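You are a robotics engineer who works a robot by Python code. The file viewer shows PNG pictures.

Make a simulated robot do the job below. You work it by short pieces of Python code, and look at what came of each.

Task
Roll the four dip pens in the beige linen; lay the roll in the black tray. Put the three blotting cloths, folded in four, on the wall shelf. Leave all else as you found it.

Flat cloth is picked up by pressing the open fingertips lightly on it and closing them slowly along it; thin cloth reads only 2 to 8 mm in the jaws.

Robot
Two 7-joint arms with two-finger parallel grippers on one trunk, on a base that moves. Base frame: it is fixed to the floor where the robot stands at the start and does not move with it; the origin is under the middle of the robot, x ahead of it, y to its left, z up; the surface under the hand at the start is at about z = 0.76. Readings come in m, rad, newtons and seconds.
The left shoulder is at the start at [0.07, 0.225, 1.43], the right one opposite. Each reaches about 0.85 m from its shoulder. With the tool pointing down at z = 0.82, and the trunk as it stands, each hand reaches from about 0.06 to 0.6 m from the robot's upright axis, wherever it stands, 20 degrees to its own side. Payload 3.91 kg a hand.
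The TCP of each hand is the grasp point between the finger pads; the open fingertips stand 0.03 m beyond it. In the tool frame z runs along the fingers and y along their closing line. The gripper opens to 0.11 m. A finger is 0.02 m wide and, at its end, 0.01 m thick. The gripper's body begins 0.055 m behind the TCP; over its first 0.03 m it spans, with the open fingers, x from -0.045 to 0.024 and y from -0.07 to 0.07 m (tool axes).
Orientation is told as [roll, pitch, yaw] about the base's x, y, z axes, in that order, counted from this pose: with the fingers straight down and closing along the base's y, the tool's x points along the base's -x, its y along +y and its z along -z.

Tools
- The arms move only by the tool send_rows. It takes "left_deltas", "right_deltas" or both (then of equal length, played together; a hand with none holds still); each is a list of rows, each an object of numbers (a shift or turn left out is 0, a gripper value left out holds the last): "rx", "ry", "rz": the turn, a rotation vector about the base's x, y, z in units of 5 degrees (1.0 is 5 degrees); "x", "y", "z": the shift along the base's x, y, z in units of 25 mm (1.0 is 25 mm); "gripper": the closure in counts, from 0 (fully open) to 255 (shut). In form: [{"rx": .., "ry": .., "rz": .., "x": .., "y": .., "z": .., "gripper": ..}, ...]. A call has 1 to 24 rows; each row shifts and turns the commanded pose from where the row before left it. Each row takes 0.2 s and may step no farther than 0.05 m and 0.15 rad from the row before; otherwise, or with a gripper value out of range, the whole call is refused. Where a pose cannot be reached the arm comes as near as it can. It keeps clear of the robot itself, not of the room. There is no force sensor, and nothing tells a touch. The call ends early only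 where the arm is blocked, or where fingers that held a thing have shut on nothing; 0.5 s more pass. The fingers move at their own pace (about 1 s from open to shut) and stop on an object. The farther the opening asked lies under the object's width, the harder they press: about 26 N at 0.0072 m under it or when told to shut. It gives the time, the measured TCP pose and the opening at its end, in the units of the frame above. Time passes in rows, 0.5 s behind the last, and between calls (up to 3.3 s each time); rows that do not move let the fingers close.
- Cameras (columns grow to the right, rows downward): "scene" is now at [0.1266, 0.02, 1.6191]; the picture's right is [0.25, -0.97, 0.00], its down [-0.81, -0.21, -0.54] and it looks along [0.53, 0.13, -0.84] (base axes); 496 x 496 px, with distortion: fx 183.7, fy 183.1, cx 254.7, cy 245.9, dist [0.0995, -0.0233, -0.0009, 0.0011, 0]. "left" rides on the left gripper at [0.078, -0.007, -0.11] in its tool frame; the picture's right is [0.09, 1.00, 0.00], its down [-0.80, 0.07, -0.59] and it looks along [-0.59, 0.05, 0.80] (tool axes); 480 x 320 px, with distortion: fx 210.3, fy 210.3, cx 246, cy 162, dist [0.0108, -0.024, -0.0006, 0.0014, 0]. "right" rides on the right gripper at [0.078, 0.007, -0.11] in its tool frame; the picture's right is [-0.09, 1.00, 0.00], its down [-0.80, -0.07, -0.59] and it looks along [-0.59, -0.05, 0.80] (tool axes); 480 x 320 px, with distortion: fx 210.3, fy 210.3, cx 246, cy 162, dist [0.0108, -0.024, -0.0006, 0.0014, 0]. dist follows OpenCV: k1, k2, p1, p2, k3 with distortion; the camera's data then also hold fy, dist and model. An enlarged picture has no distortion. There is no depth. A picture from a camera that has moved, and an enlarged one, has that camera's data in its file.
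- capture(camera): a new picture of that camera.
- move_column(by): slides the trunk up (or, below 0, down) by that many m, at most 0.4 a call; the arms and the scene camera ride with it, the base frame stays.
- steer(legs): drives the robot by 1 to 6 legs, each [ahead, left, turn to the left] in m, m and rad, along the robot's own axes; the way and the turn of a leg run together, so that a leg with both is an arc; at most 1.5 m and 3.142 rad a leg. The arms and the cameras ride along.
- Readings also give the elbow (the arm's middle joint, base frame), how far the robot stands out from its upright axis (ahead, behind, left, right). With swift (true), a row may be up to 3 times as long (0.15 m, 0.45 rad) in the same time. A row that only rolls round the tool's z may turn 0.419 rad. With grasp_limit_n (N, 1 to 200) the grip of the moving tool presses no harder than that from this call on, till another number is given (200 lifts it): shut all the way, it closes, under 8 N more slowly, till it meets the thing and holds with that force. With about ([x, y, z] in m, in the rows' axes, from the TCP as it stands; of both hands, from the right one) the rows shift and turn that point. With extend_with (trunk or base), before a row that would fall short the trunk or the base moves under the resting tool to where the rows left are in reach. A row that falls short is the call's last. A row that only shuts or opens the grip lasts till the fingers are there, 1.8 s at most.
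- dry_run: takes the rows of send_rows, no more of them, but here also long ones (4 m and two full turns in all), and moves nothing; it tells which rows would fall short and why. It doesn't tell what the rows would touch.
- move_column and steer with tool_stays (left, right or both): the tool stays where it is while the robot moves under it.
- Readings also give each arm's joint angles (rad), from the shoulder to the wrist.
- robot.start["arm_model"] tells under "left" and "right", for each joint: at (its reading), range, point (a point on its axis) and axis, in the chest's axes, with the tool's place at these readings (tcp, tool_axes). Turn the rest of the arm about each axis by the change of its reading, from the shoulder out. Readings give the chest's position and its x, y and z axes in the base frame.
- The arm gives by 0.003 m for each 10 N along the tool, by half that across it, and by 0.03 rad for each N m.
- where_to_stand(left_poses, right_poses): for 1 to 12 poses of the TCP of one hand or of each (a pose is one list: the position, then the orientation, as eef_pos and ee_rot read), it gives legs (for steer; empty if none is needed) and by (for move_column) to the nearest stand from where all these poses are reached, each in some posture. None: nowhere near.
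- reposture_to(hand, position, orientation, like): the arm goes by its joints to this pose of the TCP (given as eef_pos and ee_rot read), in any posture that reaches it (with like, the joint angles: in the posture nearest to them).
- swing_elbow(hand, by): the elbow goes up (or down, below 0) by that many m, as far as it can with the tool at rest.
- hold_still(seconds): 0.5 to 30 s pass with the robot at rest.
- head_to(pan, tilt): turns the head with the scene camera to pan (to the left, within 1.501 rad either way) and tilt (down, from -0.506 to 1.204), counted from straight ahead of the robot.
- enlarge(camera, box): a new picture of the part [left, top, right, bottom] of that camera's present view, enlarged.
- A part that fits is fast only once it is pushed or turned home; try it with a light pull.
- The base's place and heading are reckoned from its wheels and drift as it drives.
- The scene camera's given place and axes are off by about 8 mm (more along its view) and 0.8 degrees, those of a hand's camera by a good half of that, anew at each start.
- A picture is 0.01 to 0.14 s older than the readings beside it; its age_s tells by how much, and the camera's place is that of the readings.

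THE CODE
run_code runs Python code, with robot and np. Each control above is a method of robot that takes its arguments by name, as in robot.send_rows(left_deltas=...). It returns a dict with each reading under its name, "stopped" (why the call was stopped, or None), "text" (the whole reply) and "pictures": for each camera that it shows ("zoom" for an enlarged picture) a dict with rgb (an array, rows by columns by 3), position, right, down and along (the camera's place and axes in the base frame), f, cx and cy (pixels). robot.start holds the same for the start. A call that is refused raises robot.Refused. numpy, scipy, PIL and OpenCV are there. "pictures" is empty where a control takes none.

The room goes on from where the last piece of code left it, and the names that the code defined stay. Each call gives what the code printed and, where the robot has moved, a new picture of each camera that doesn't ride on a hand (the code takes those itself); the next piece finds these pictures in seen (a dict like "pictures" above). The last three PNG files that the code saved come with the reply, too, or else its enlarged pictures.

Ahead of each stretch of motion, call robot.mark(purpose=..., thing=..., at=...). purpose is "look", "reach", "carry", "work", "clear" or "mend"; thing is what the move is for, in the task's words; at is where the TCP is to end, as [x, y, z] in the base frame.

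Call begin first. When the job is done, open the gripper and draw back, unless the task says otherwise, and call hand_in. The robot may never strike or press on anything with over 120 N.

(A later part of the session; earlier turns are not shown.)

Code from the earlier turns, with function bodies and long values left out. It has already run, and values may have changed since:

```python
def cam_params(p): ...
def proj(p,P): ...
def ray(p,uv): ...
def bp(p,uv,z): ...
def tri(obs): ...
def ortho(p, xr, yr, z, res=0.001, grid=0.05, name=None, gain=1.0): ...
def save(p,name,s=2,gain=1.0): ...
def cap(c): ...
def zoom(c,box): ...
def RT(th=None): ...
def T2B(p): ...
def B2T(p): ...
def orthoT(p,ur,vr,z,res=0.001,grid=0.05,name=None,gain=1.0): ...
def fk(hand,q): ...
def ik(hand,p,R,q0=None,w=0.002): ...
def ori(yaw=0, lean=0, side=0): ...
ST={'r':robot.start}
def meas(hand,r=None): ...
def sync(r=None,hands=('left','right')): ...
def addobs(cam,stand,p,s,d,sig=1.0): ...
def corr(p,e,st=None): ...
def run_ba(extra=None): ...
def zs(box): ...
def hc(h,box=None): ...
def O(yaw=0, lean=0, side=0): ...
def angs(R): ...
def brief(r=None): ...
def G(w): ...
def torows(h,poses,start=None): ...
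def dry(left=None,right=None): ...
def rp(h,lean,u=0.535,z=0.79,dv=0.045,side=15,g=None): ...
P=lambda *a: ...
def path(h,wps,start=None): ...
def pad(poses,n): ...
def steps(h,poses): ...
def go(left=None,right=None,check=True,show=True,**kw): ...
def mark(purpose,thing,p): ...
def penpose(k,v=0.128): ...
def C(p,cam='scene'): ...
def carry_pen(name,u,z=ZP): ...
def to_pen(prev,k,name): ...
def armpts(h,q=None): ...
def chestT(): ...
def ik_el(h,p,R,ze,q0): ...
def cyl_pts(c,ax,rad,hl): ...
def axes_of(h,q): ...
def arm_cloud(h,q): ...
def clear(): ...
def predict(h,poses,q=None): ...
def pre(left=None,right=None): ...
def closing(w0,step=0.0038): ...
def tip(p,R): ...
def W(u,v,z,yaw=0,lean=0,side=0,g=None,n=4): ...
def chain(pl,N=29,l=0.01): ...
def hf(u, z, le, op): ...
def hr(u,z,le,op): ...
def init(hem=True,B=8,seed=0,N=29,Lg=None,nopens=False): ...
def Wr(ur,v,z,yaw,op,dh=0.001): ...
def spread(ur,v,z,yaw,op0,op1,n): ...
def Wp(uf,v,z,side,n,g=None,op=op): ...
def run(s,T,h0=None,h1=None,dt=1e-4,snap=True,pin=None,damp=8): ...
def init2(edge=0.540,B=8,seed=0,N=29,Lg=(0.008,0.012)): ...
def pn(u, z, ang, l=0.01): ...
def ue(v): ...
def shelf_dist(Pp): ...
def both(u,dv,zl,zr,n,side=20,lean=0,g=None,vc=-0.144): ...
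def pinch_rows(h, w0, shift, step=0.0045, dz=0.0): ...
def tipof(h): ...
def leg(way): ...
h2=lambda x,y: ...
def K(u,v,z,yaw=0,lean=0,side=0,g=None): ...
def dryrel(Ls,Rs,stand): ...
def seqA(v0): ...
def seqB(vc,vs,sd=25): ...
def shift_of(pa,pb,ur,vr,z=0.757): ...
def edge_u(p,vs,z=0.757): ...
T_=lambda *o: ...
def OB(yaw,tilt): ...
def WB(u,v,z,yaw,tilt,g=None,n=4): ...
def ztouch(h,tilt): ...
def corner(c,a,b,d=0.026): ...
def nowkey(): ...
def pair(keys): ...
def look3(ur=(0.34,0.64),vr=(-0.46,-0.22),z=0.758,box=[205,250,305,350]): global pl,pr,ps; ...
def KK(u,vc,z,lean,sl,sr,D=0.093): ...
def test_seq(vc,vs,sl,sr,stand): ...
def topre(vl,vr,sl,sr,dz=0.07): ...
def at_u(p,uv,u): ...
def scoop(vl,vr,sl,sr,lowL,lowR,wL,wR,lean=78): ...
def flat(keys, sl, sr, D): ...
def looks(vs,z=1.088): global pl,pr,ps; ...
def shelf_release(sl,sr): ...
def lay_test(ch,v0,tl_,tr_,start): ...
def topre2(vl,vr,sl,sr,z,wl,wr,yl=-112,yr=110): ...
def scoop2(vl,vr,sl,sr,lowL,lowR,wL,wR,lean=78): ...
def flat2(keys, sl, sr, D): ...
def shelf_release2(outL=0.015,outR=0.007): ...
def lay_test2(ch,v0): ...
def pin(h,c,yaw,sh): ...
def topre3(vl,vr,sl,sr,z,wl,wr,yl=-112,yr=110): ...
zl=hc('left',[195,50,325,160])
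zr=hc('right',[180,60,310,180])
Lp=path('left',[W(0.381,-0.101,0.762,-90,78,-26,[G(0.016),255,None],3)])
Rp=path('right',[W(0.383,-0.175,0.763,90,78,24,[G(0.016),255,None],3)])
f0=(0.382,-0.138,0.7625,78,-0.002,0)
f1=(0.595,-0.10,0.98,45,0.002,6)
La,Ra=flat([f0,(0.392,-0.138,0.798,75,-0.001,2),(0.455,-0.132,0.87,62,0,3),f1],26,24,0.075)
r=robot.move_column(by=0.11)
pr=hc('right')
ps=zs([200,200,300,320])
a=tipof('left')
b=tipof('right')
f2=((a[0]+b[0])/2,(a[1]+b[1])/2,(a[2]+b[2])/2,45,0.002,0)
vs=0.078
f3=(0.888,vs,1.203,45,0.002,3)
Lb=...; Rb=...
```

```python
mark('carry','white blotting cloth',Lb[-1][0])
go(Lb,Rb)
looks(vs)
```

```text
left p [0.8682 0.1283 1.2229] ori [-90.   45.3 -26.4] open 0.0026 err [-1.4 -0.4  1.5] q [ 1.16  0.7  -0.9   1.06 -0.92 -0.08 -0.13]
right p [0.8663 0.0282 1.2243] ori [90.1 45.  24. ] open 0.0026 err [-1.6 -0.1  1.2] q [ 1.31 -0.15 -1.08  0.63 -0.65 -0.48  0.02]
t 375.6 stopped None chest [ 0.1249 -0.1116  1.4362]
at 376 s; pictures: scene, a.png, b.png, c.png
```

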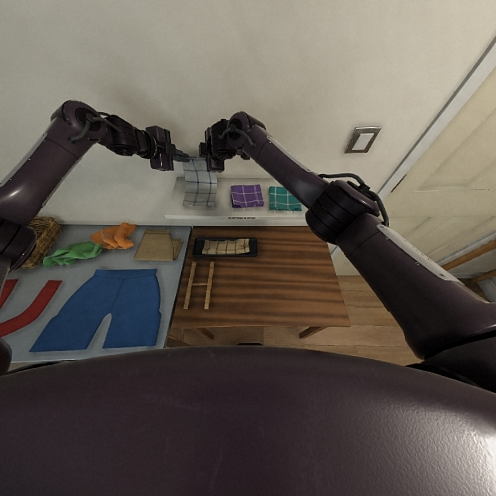

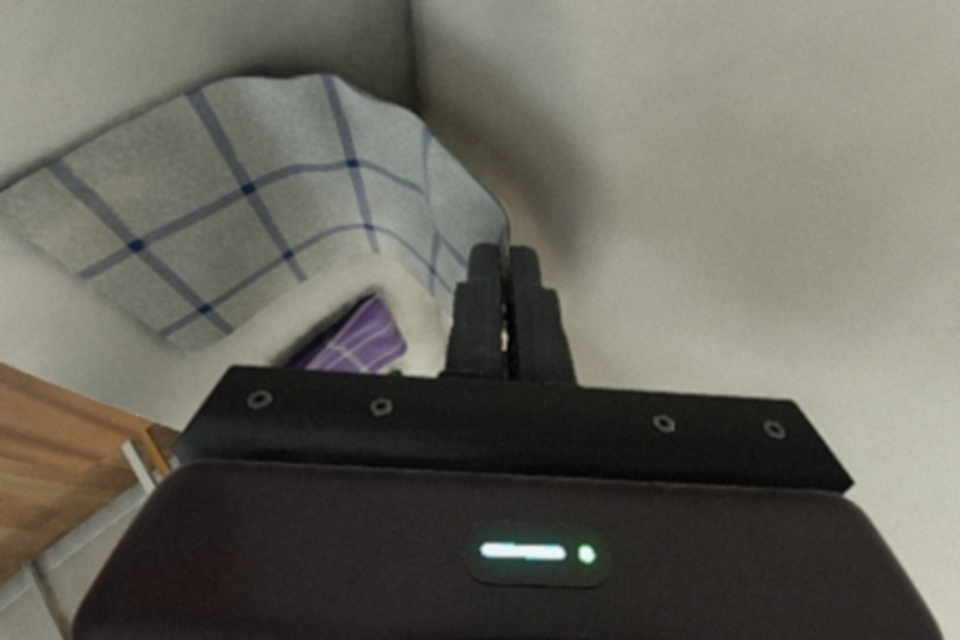

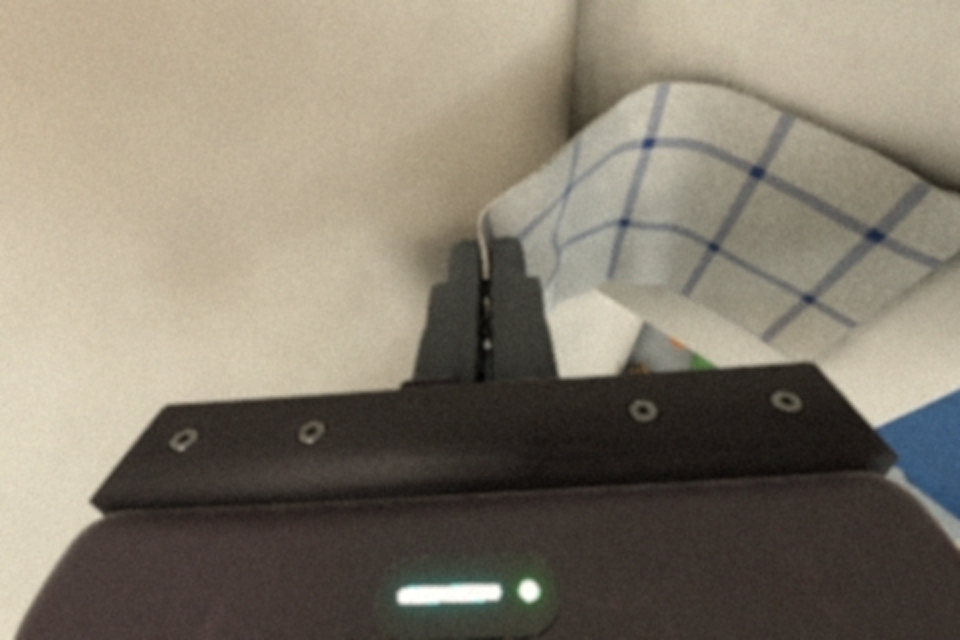

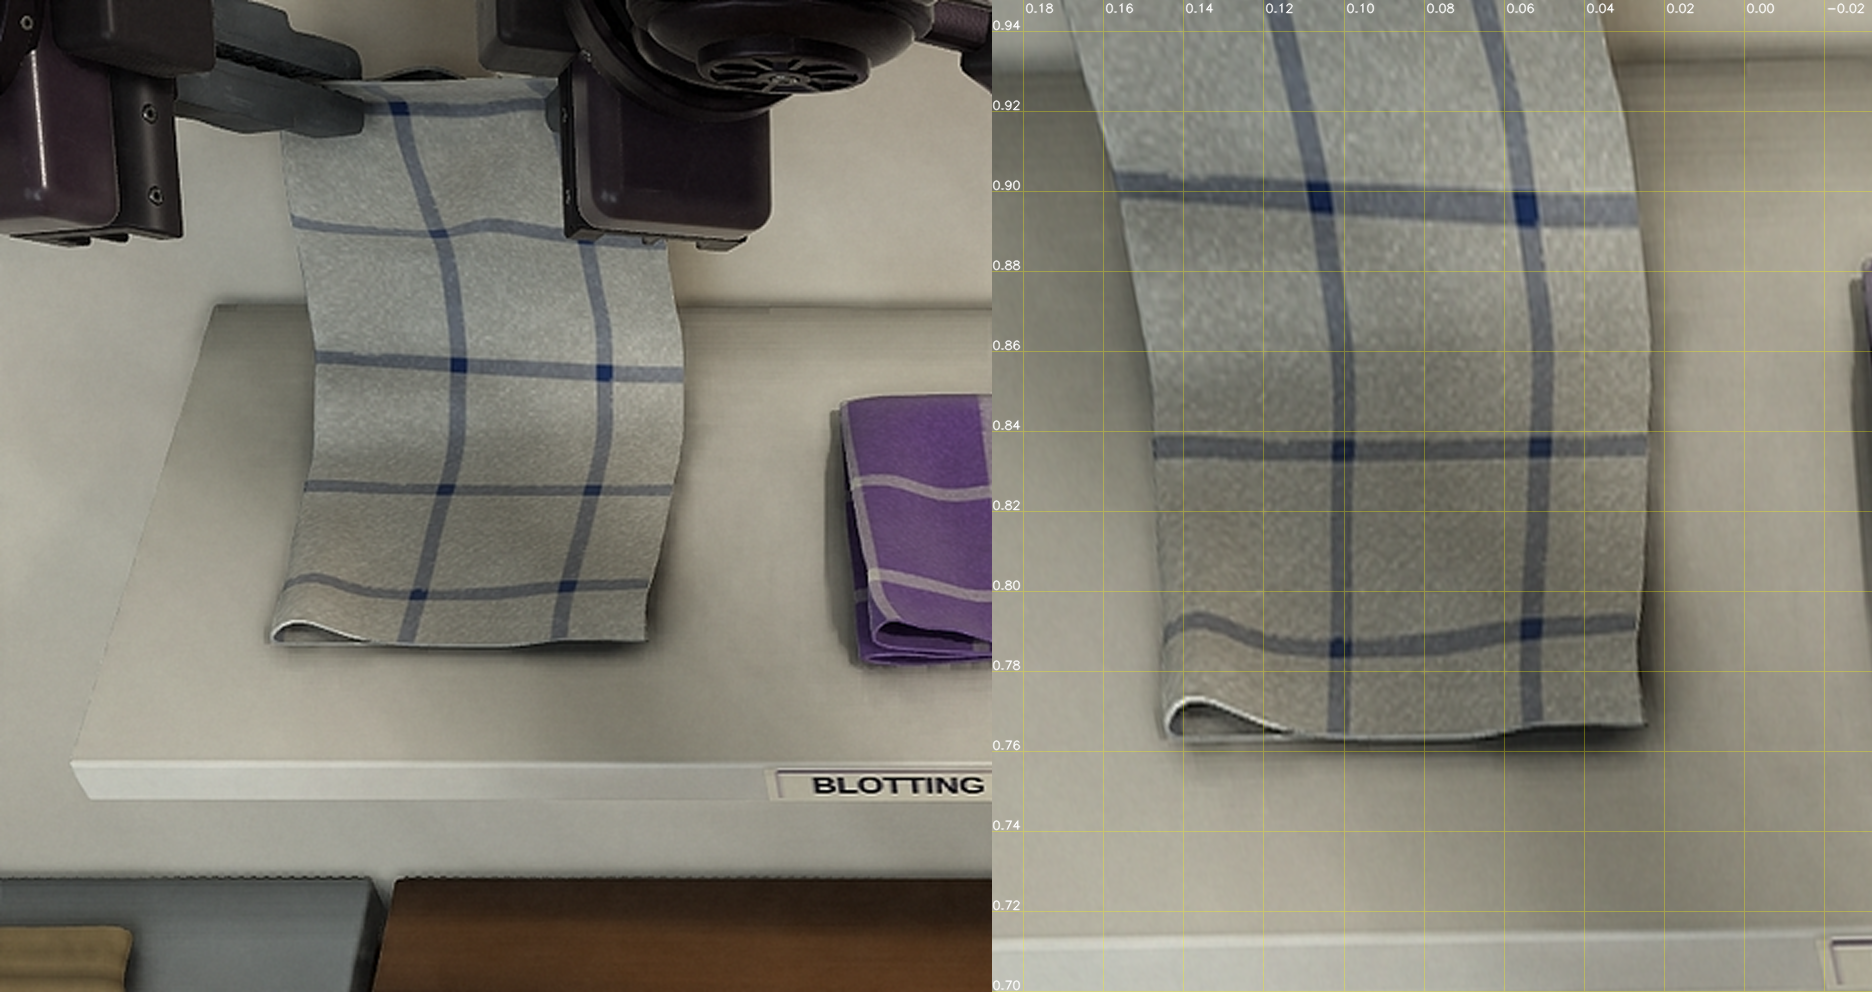

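```python
g3=f3[:-1]+(0,0)
Lb,Rb=flat2([g3,(0.857,0.079,1.192,45,0.001,0,2),(0.813,0.081,1.159,48,0.0,0,3),(0.783,0.082,1.113,50,-0.001,0,3)],26,24,0.075)
print(steps('left',Lb),steps('right',Rb)); pre(Lb,Rb)
mark('work','white blotting cloth',Lb[-1][0])
go(Lb,Rb)
looks(0.08)
```

```text
(np.float64(0.022964221156658166), np.float64(0.02210750385859477)) (np.float64(0.023026642889830612), np.float64(0.022107503858594727))
left min shelf 0.122 maxerr 0.0 qend [ 0.69  1.01 -0.86  1.58 -0.55 -0.11 -0.09] min j6 -0.12
right min shelf 0.121 maxerr 0.0 qend [ 1.04  0.11 -1.34  1.23 -0.35 -0.71  0.1 ] min j6 -0.71
every row is in reach
left p [0.7604 0.1327 1.1324] ori [-90.1  50.  -26.3] open 0.0026 err [-1.6  0.   1.7] q [ 0.7   1.02 -0.87  1.59 -0.54 -0.11 -0.08]
right p [0.7593 0.0321 1.1318] ori [90.1 50.  23.9] open 0.0026 err [-3.1 -0.2  1.5] q [ 1.05  0.12 -1.35  1.24 -0.36 -0.71  0.11]
t 377.7 stopped None chest [ 0.1237 -0.1113  1.4357]
at 378 s; pictures: scene, a.png, b.png, c.png
```

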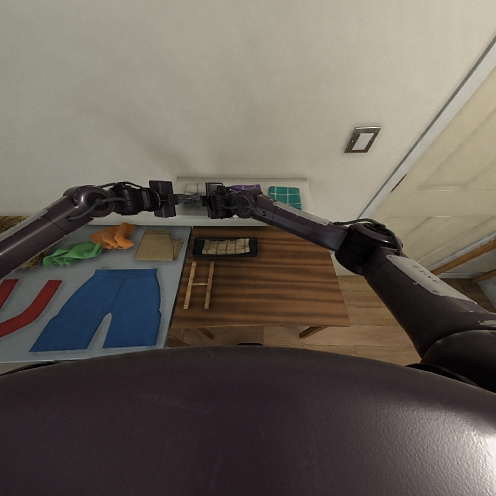

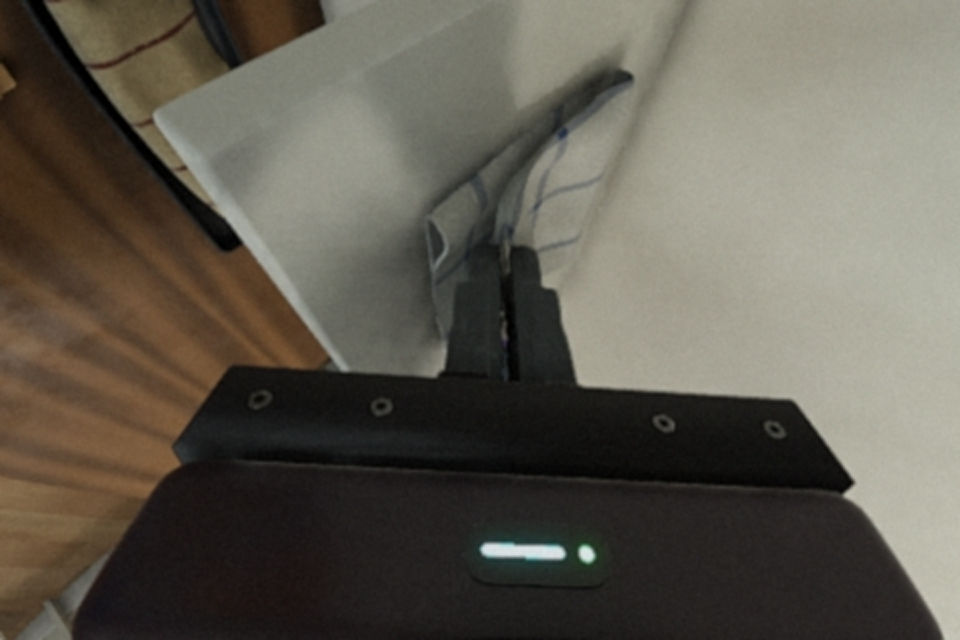

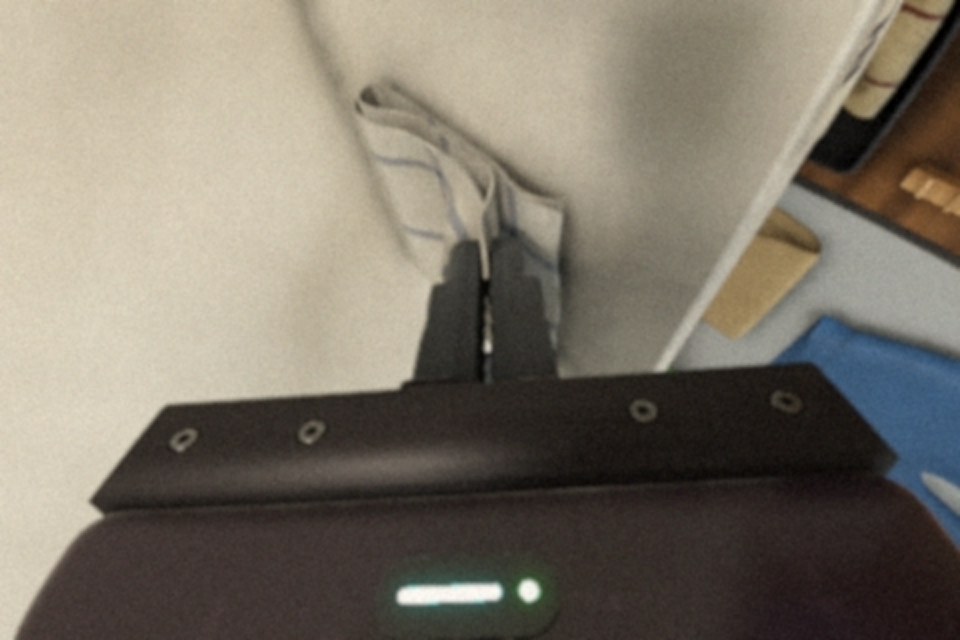

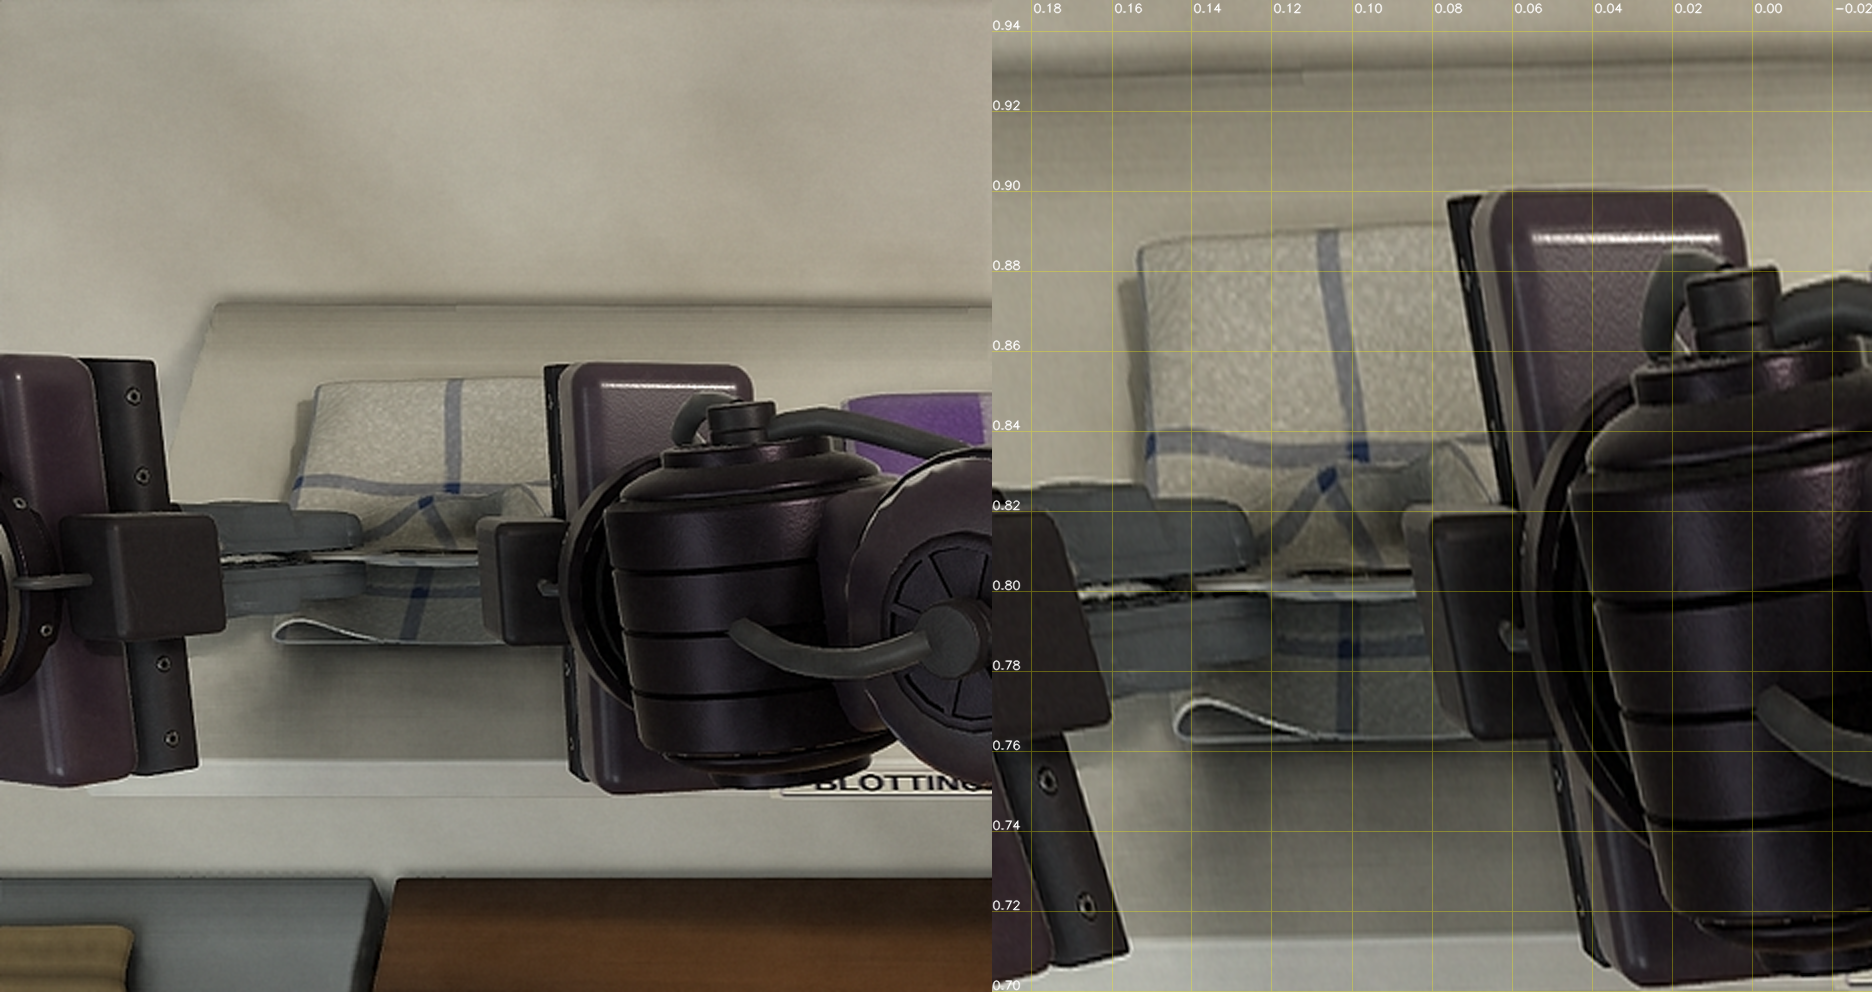

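```python
Lw,Rw=shelf_release2(0.015,0.015)
Lp=path('left',Lw); Rp=path('right',Rw)
pre(Lp,Rp)
mark('clear','white blotting cloth',Lp[-1][0])
go(Lp,Rp)
looks(0.08)
zl=hc('left',[220,20,350,180]); save(zl,'a.png',2,1.2); zr=hc('right',[140,20,280,180]); save(zr,'b.png',2,1.0)
```

```text
left min shelf 0.122 maxerr 0.0 qend [ 0.55  1.31 -0.83  1.84 -0.43 -0.05  0.03] min j6 -0.11
right min shelf 0.12 maxerr 0.0 qend [ 0.98  0.33 -1.31  1.66 -0.44 -0.89  0.2 ] min j6 -0.89
every row is in reach
left p [0.6918 0.1713 1.152 ] ori [-90.1  49.9 -26.3] open 0.0138 err [-2.2  1.1  1.3] q [ 0.53  1.31 -0.81  1.84 -0.44 -0.04  0.03]
right p [ 0.6835 -0.006   1.1582] ori [90.2 49.8 23.9] open 0.0135 err [-2.9 -0.8  1.9] q [ 0.97  0.33 -1.3   1.67 -0.45 -0.91  0.19]
t 380.8 stopped None chest [ 0.1229 -0.1115  1.4357]
at 381 s; pictures: scene, c.png, a.png, b.png
```

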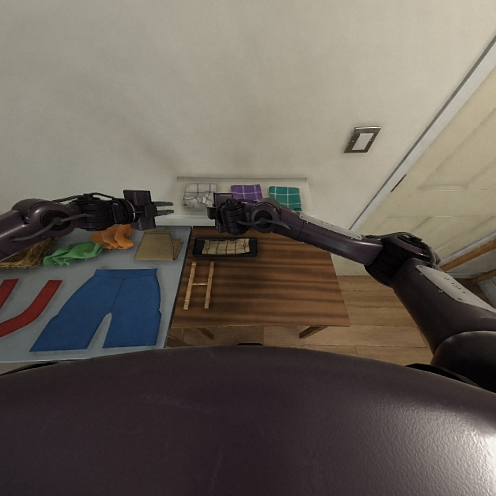

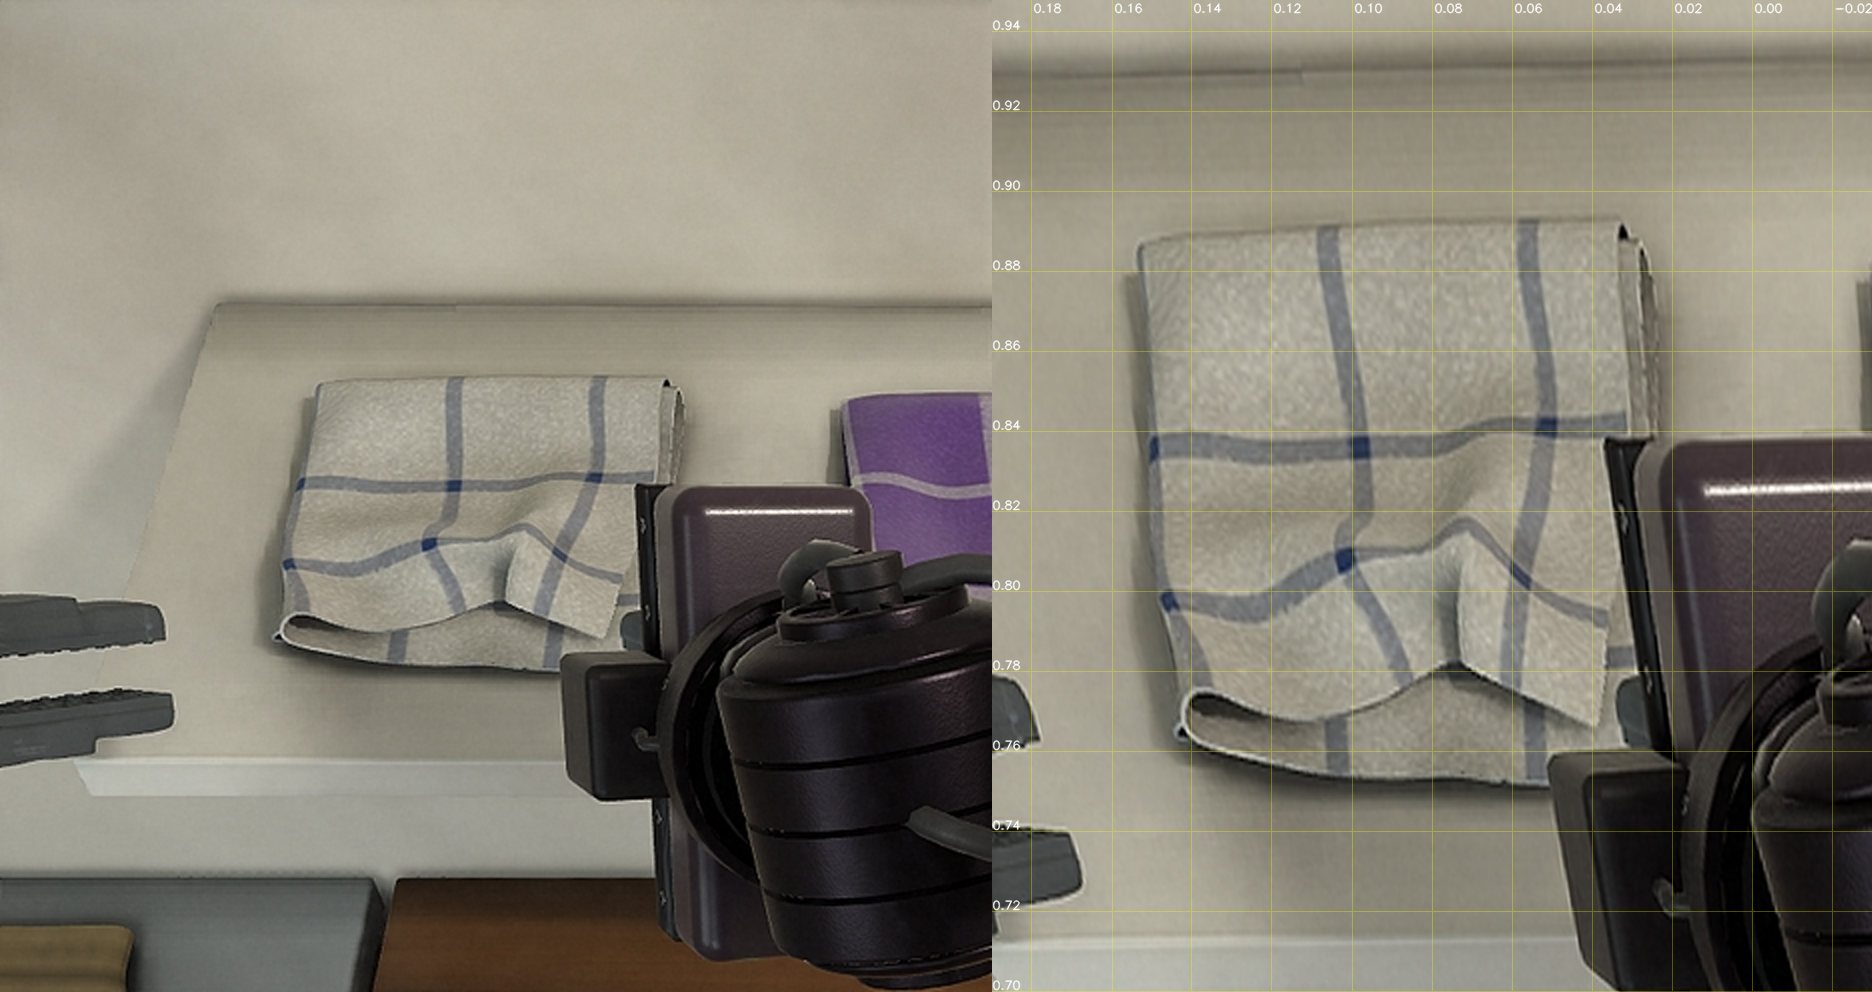

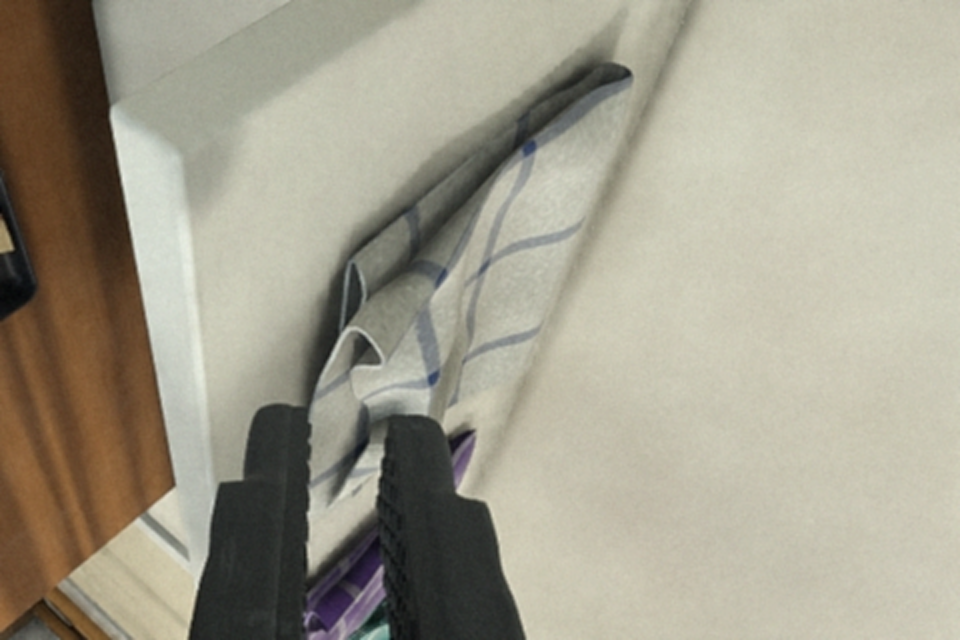

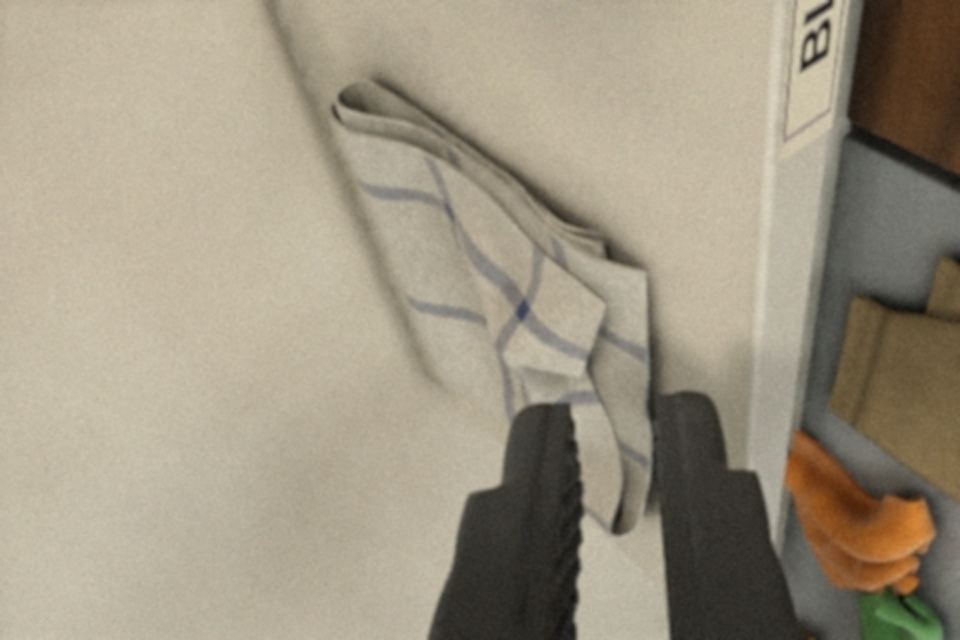

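```python
print('peak',T_((ps,(520,531)),(zr,(503,348))))
print('cross',T_((ps,(562,555)),(zr,(523,312))))
print('top corner',T_((ps,(607,638)),(zr,(605,303)),(zl,(330,503))))
print('cross4',T_((ps,(429,544)),(zl,(433,379))))
print('loop',T_((ps,(303,617)),(zl,(383,358))))
print('cross row2',T_((ps,(595,477)),(zr,(449,210))),T_((ps,(454,486)),(zr,(484,321)),(zl,(484,267))))
```

```text
peak (array([0.7904, 0.0633, 1.1118]), [0.0011756138664108697, 0.0011756138664109354])
cross (array([0.786 , 0.0507, 1.1055]), [0.0007251194876081821, 0.0007251194876082335])
top corner (array([0.7621, 0.037 , 1.0958]), [0.0029962108752057937, 0.0012507268469106113, 0.0030431840478573045])
cross4 (array([0.7888, 0.0936, 1.1086]), [0.0021001327590580983, 0.0021001327590577453])
loop (array([0.7576, 0.1277, 1.108 ]), [0.0028768269588366653, 0.0028768269588366605])
cross row2 (array([0.8338, 0.0481, 1.0954]), [0.0008489564159013377, 0.0008489564159014511]) (array([0.8353, 0.0962, 1.0927]), [0.0033606360581627088, 0.0019794052900962314, 0.0015890129194073295])
at 381 s; pictures: none, as the robot has not moved
```

```python
print(tipof('left'), tipof('right'))
```

```text
[0.7146 0.157  1.1333] [0.7074 0.007  1.1387]
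at 381 s; pictures: none, as the robot has not moved
```

```python
Lp=path('left',[W(0.64,0.185,1.15,-90,50,-26,None,3),W(0.55,0.22,1.15,-90,48,-24,G(0.11),4)])
Rp=path('right',[W(0.63,-0.04,1.155,90,50,24,None,3),W(0.53,-0.20,1.15,90,45,18,G(0.11),4)])
print(G(0.11),steps('left',Lp),steps('right',Rp))
pre(Lp,Rp)
```

```text
0 (np.float64(0.03370019844767507), np.float64(0.016968913769339476)) (np.float64(0.061859665722677454), np.float64(0.04684935579072457))
left min shelf 0.203 maxerr 0.0 qend [ 0.4   2.01 -1.17  2.26  0.13  0.12  0.15] min j6 -0.03
right min shelf 0.206 maxerr 0.0043 qend [-0.19  0.45 -0.18  2.48 -0.99 -1.11 -0.13] min j6 -1.11
every row is in reach
at 381 s; pictures: scene
```

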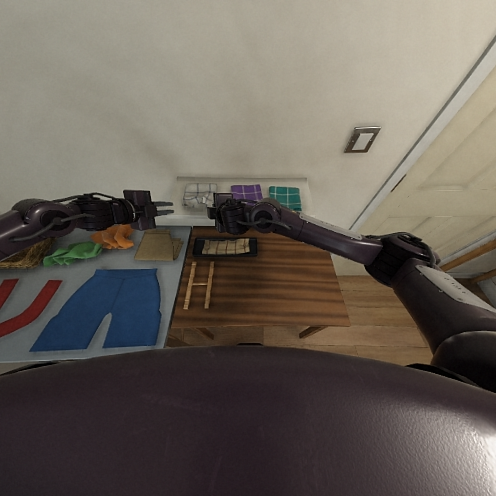

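```python
z=zs([172,150,255,233]); save(z,'a.png',2,1.2)
z=zs([225,150,308,233]); save(z,'b.png',2,1.2)
pl=hc('left'); save(pl,'c.png',2,1.0)
```

```text
at 381 s; pictures: a.png, b.png, c.png
```

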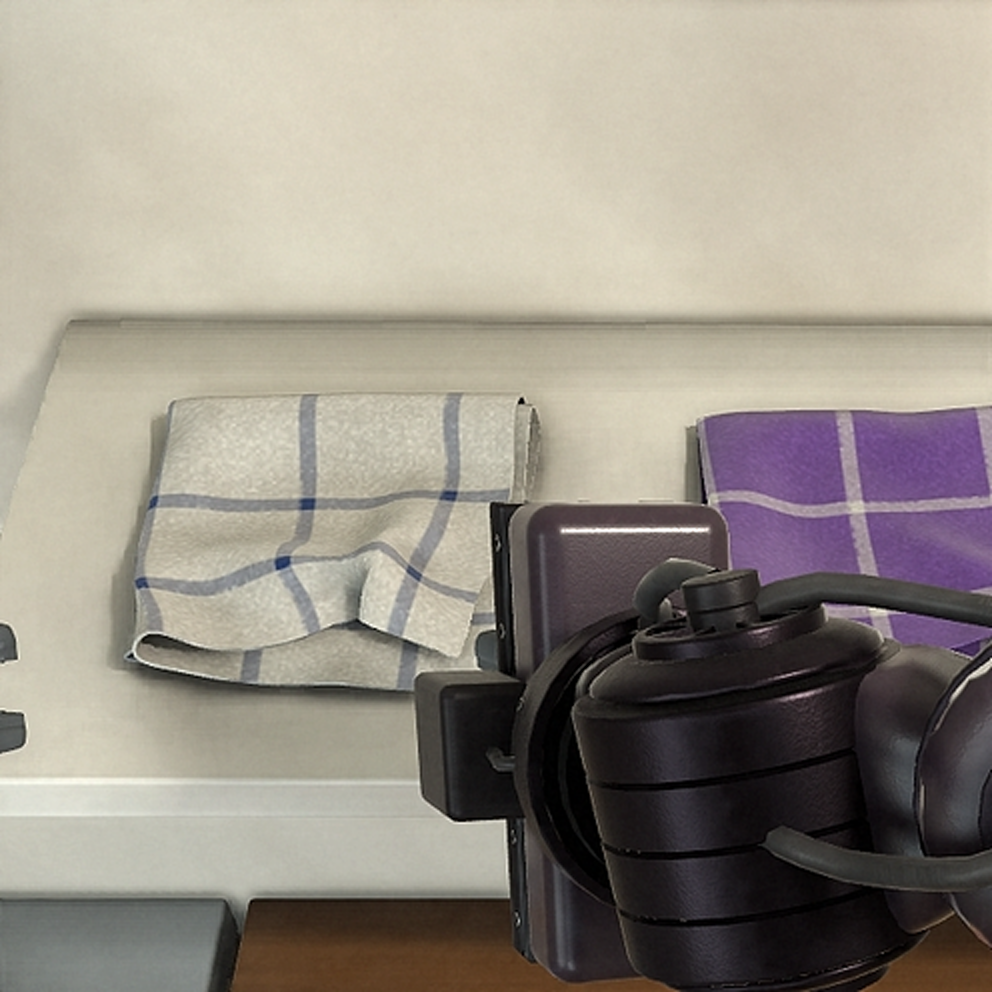

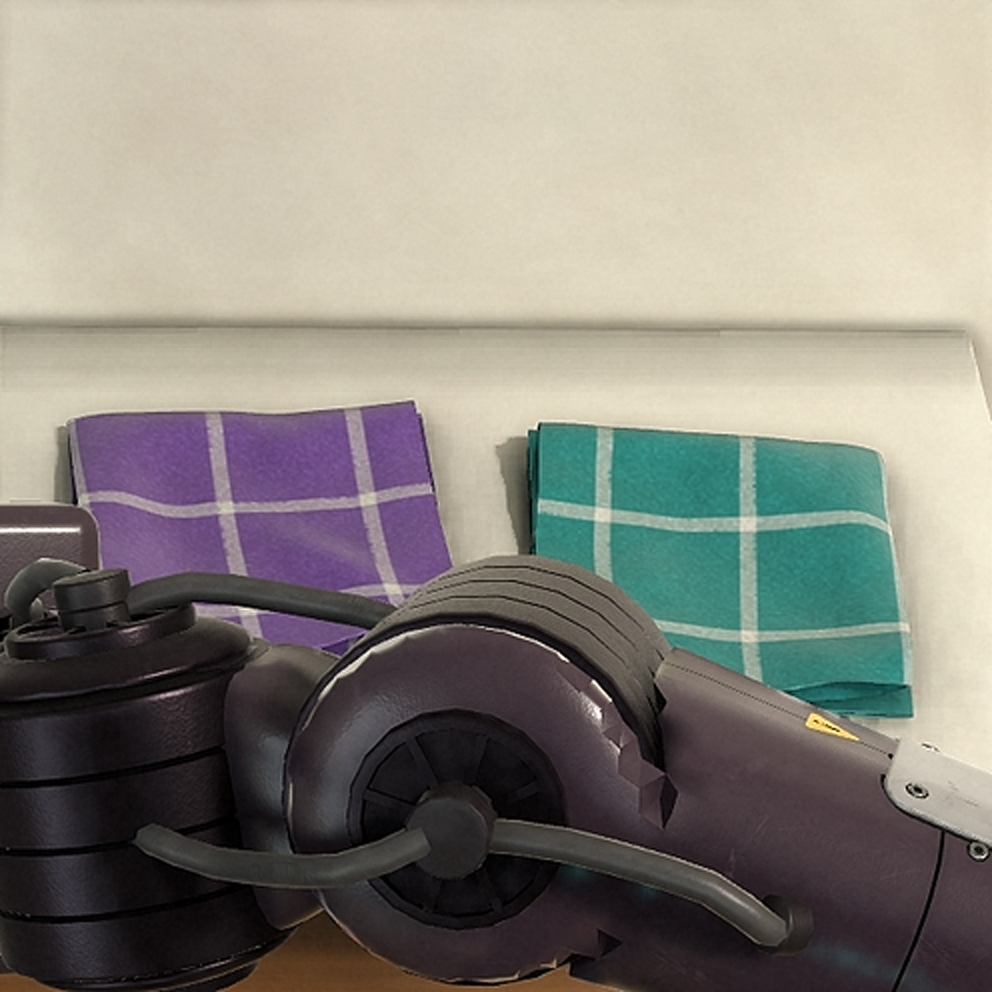

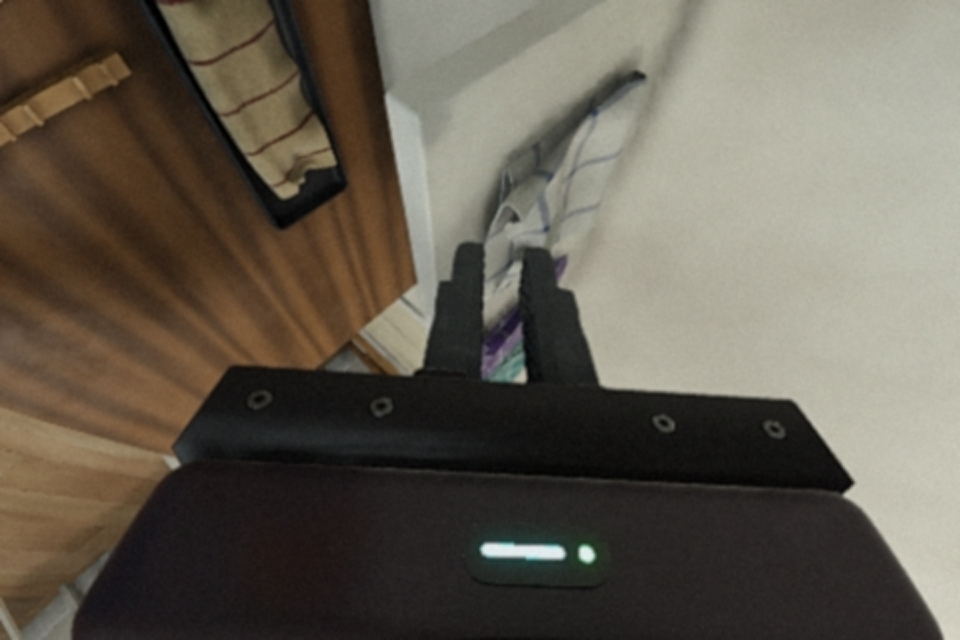

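```python
Lp=path('left',[W(0.64,0.185,1.15,-90,50,-26,None,3),W(0.55,0.22,1.15,-90,48,-24,G(0.11),5)])
Rp=path('right',[W(0.63,-0.04,1.155,90,50,24,None,3),W(0.53,-0.17,1.15,90,45,18,G(0.11),5)])
print(steps('left',Lp),steps('right',Rp))
pre(Lp,Rp)
mark('clear','blotting cloths',Rp[-1][0])
r=go(Lp,Rp)
```

```text
(np.float64(0.03428477096808313), np.float64(0.01461177738392576)) (np.float64(0.04229781372192068), np.float64(0.04034155436815843))
left min shelf 0.203 maxerr 0.0 qend [ 0.4   2.01 -1.16  2.26  0.13  0.12  0.15] min j6 -0.03
right min shelf 0.206 maxerr 0.0 qend [ 0.71  0.97 -1.13  2.47 -0.79 -1.07  0.57] min j6 -1.09
every row is in reach
left p [0.5275 0.2332 1.1696] ori [-89.8  48.3 -24.2] open 0.1095 err [-2.1  1.   1.3] q [ 0.34  2.02 -1.13  2.26  0.18  0.12  0.16]
right p [ 0.5082 -0.1798  1.1713] ori [90.1 44.9 17.7] open 0.11 err [-1.7 -0.5  1.1] q [ 0.69  0.95 -1.1   2.47 -0.84 -1.08  0.59]
t 383.6 stopped None chest [ 0.1209 -0.1125  1.436 ]
at 384 s; pictures: scene
```

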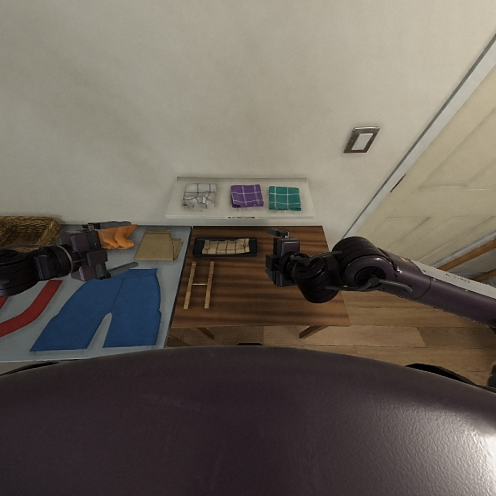

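```python
z=zs([160,115,325,280]); save(z,'a.png',2,1.15)
z=zs([180,215,270,305]); save(z,'b.png',2,1.5)
z=zs([172,155,255,238]); save(z,'c.png',2,1.15)
```

```text
at 384 s; pictures: a.png, b.png, c.png
```

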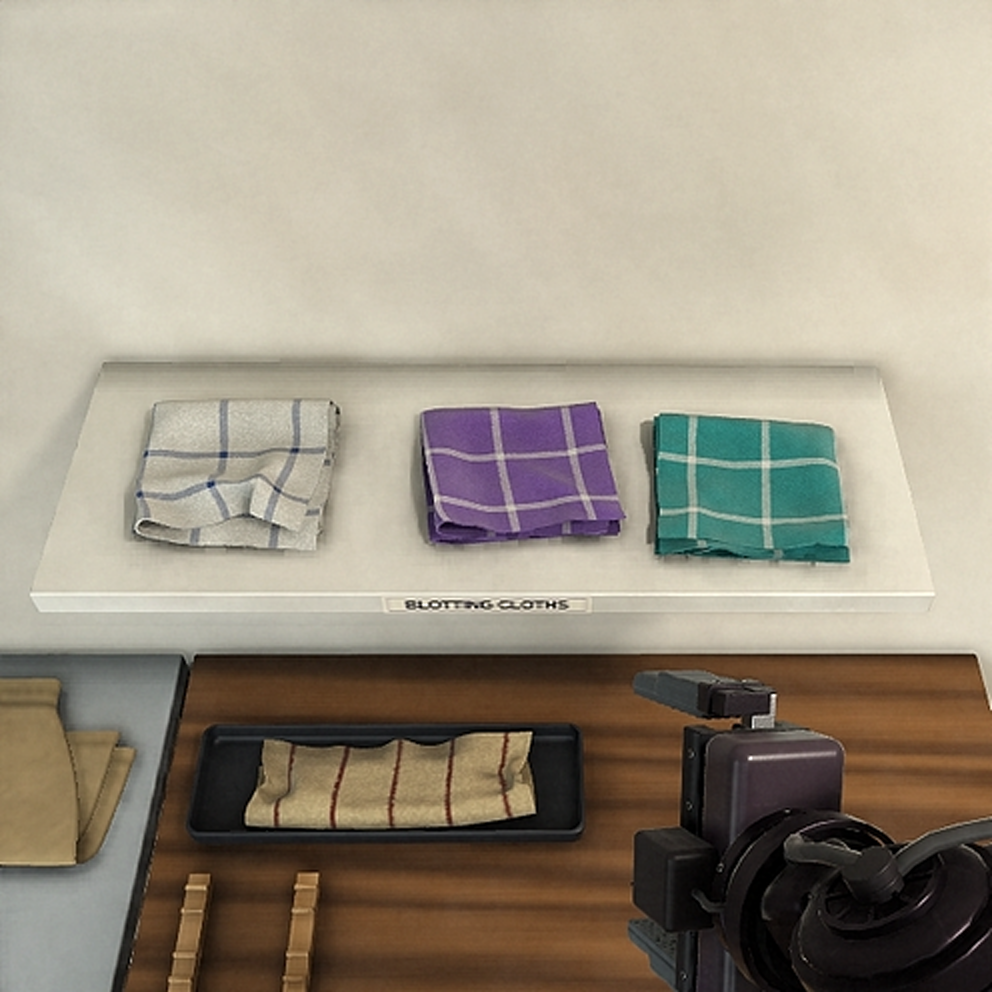

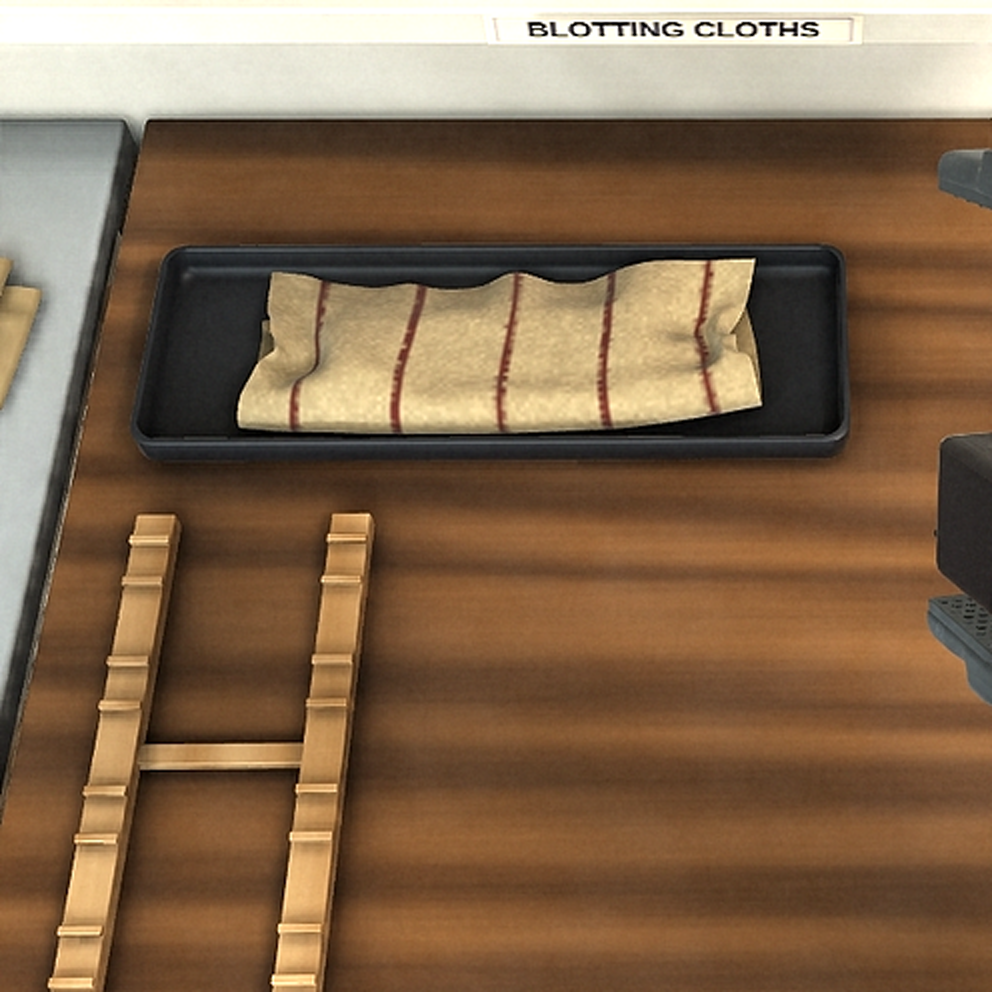

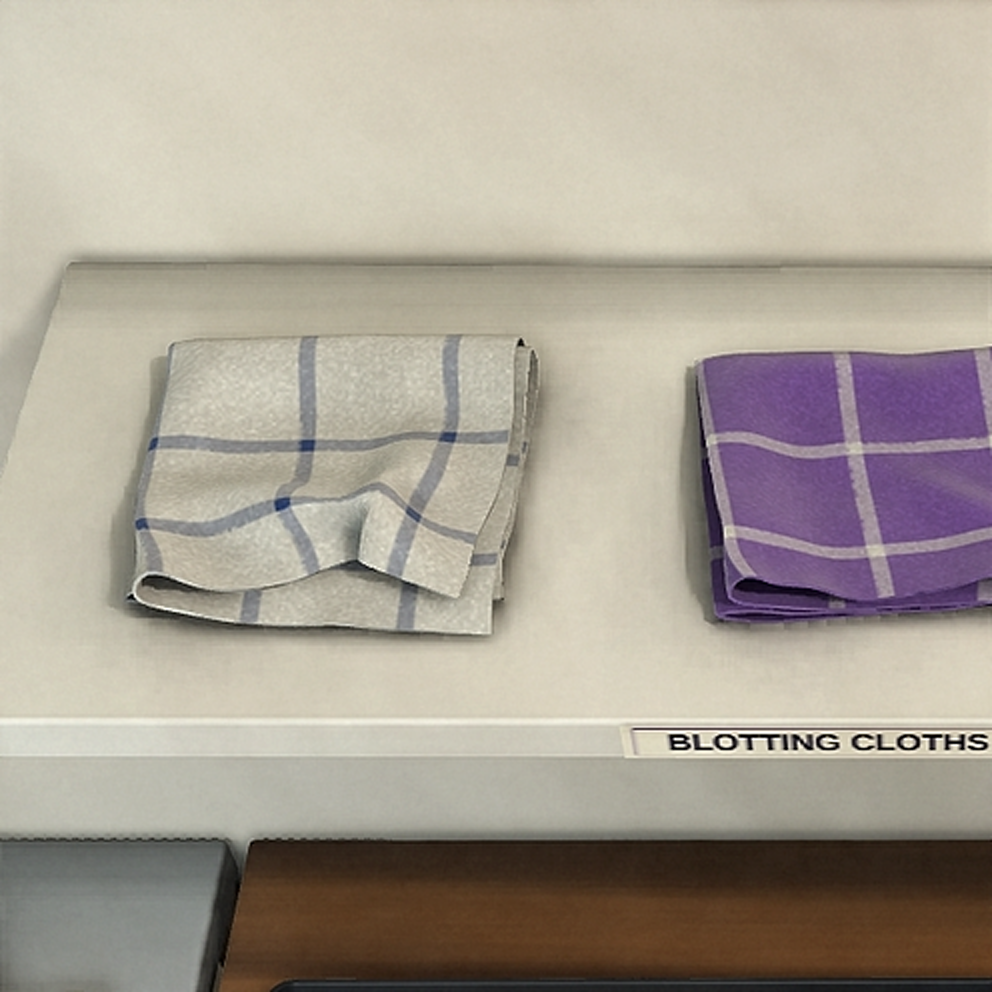

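Request:
hand_in()

```text
Handed in.
```

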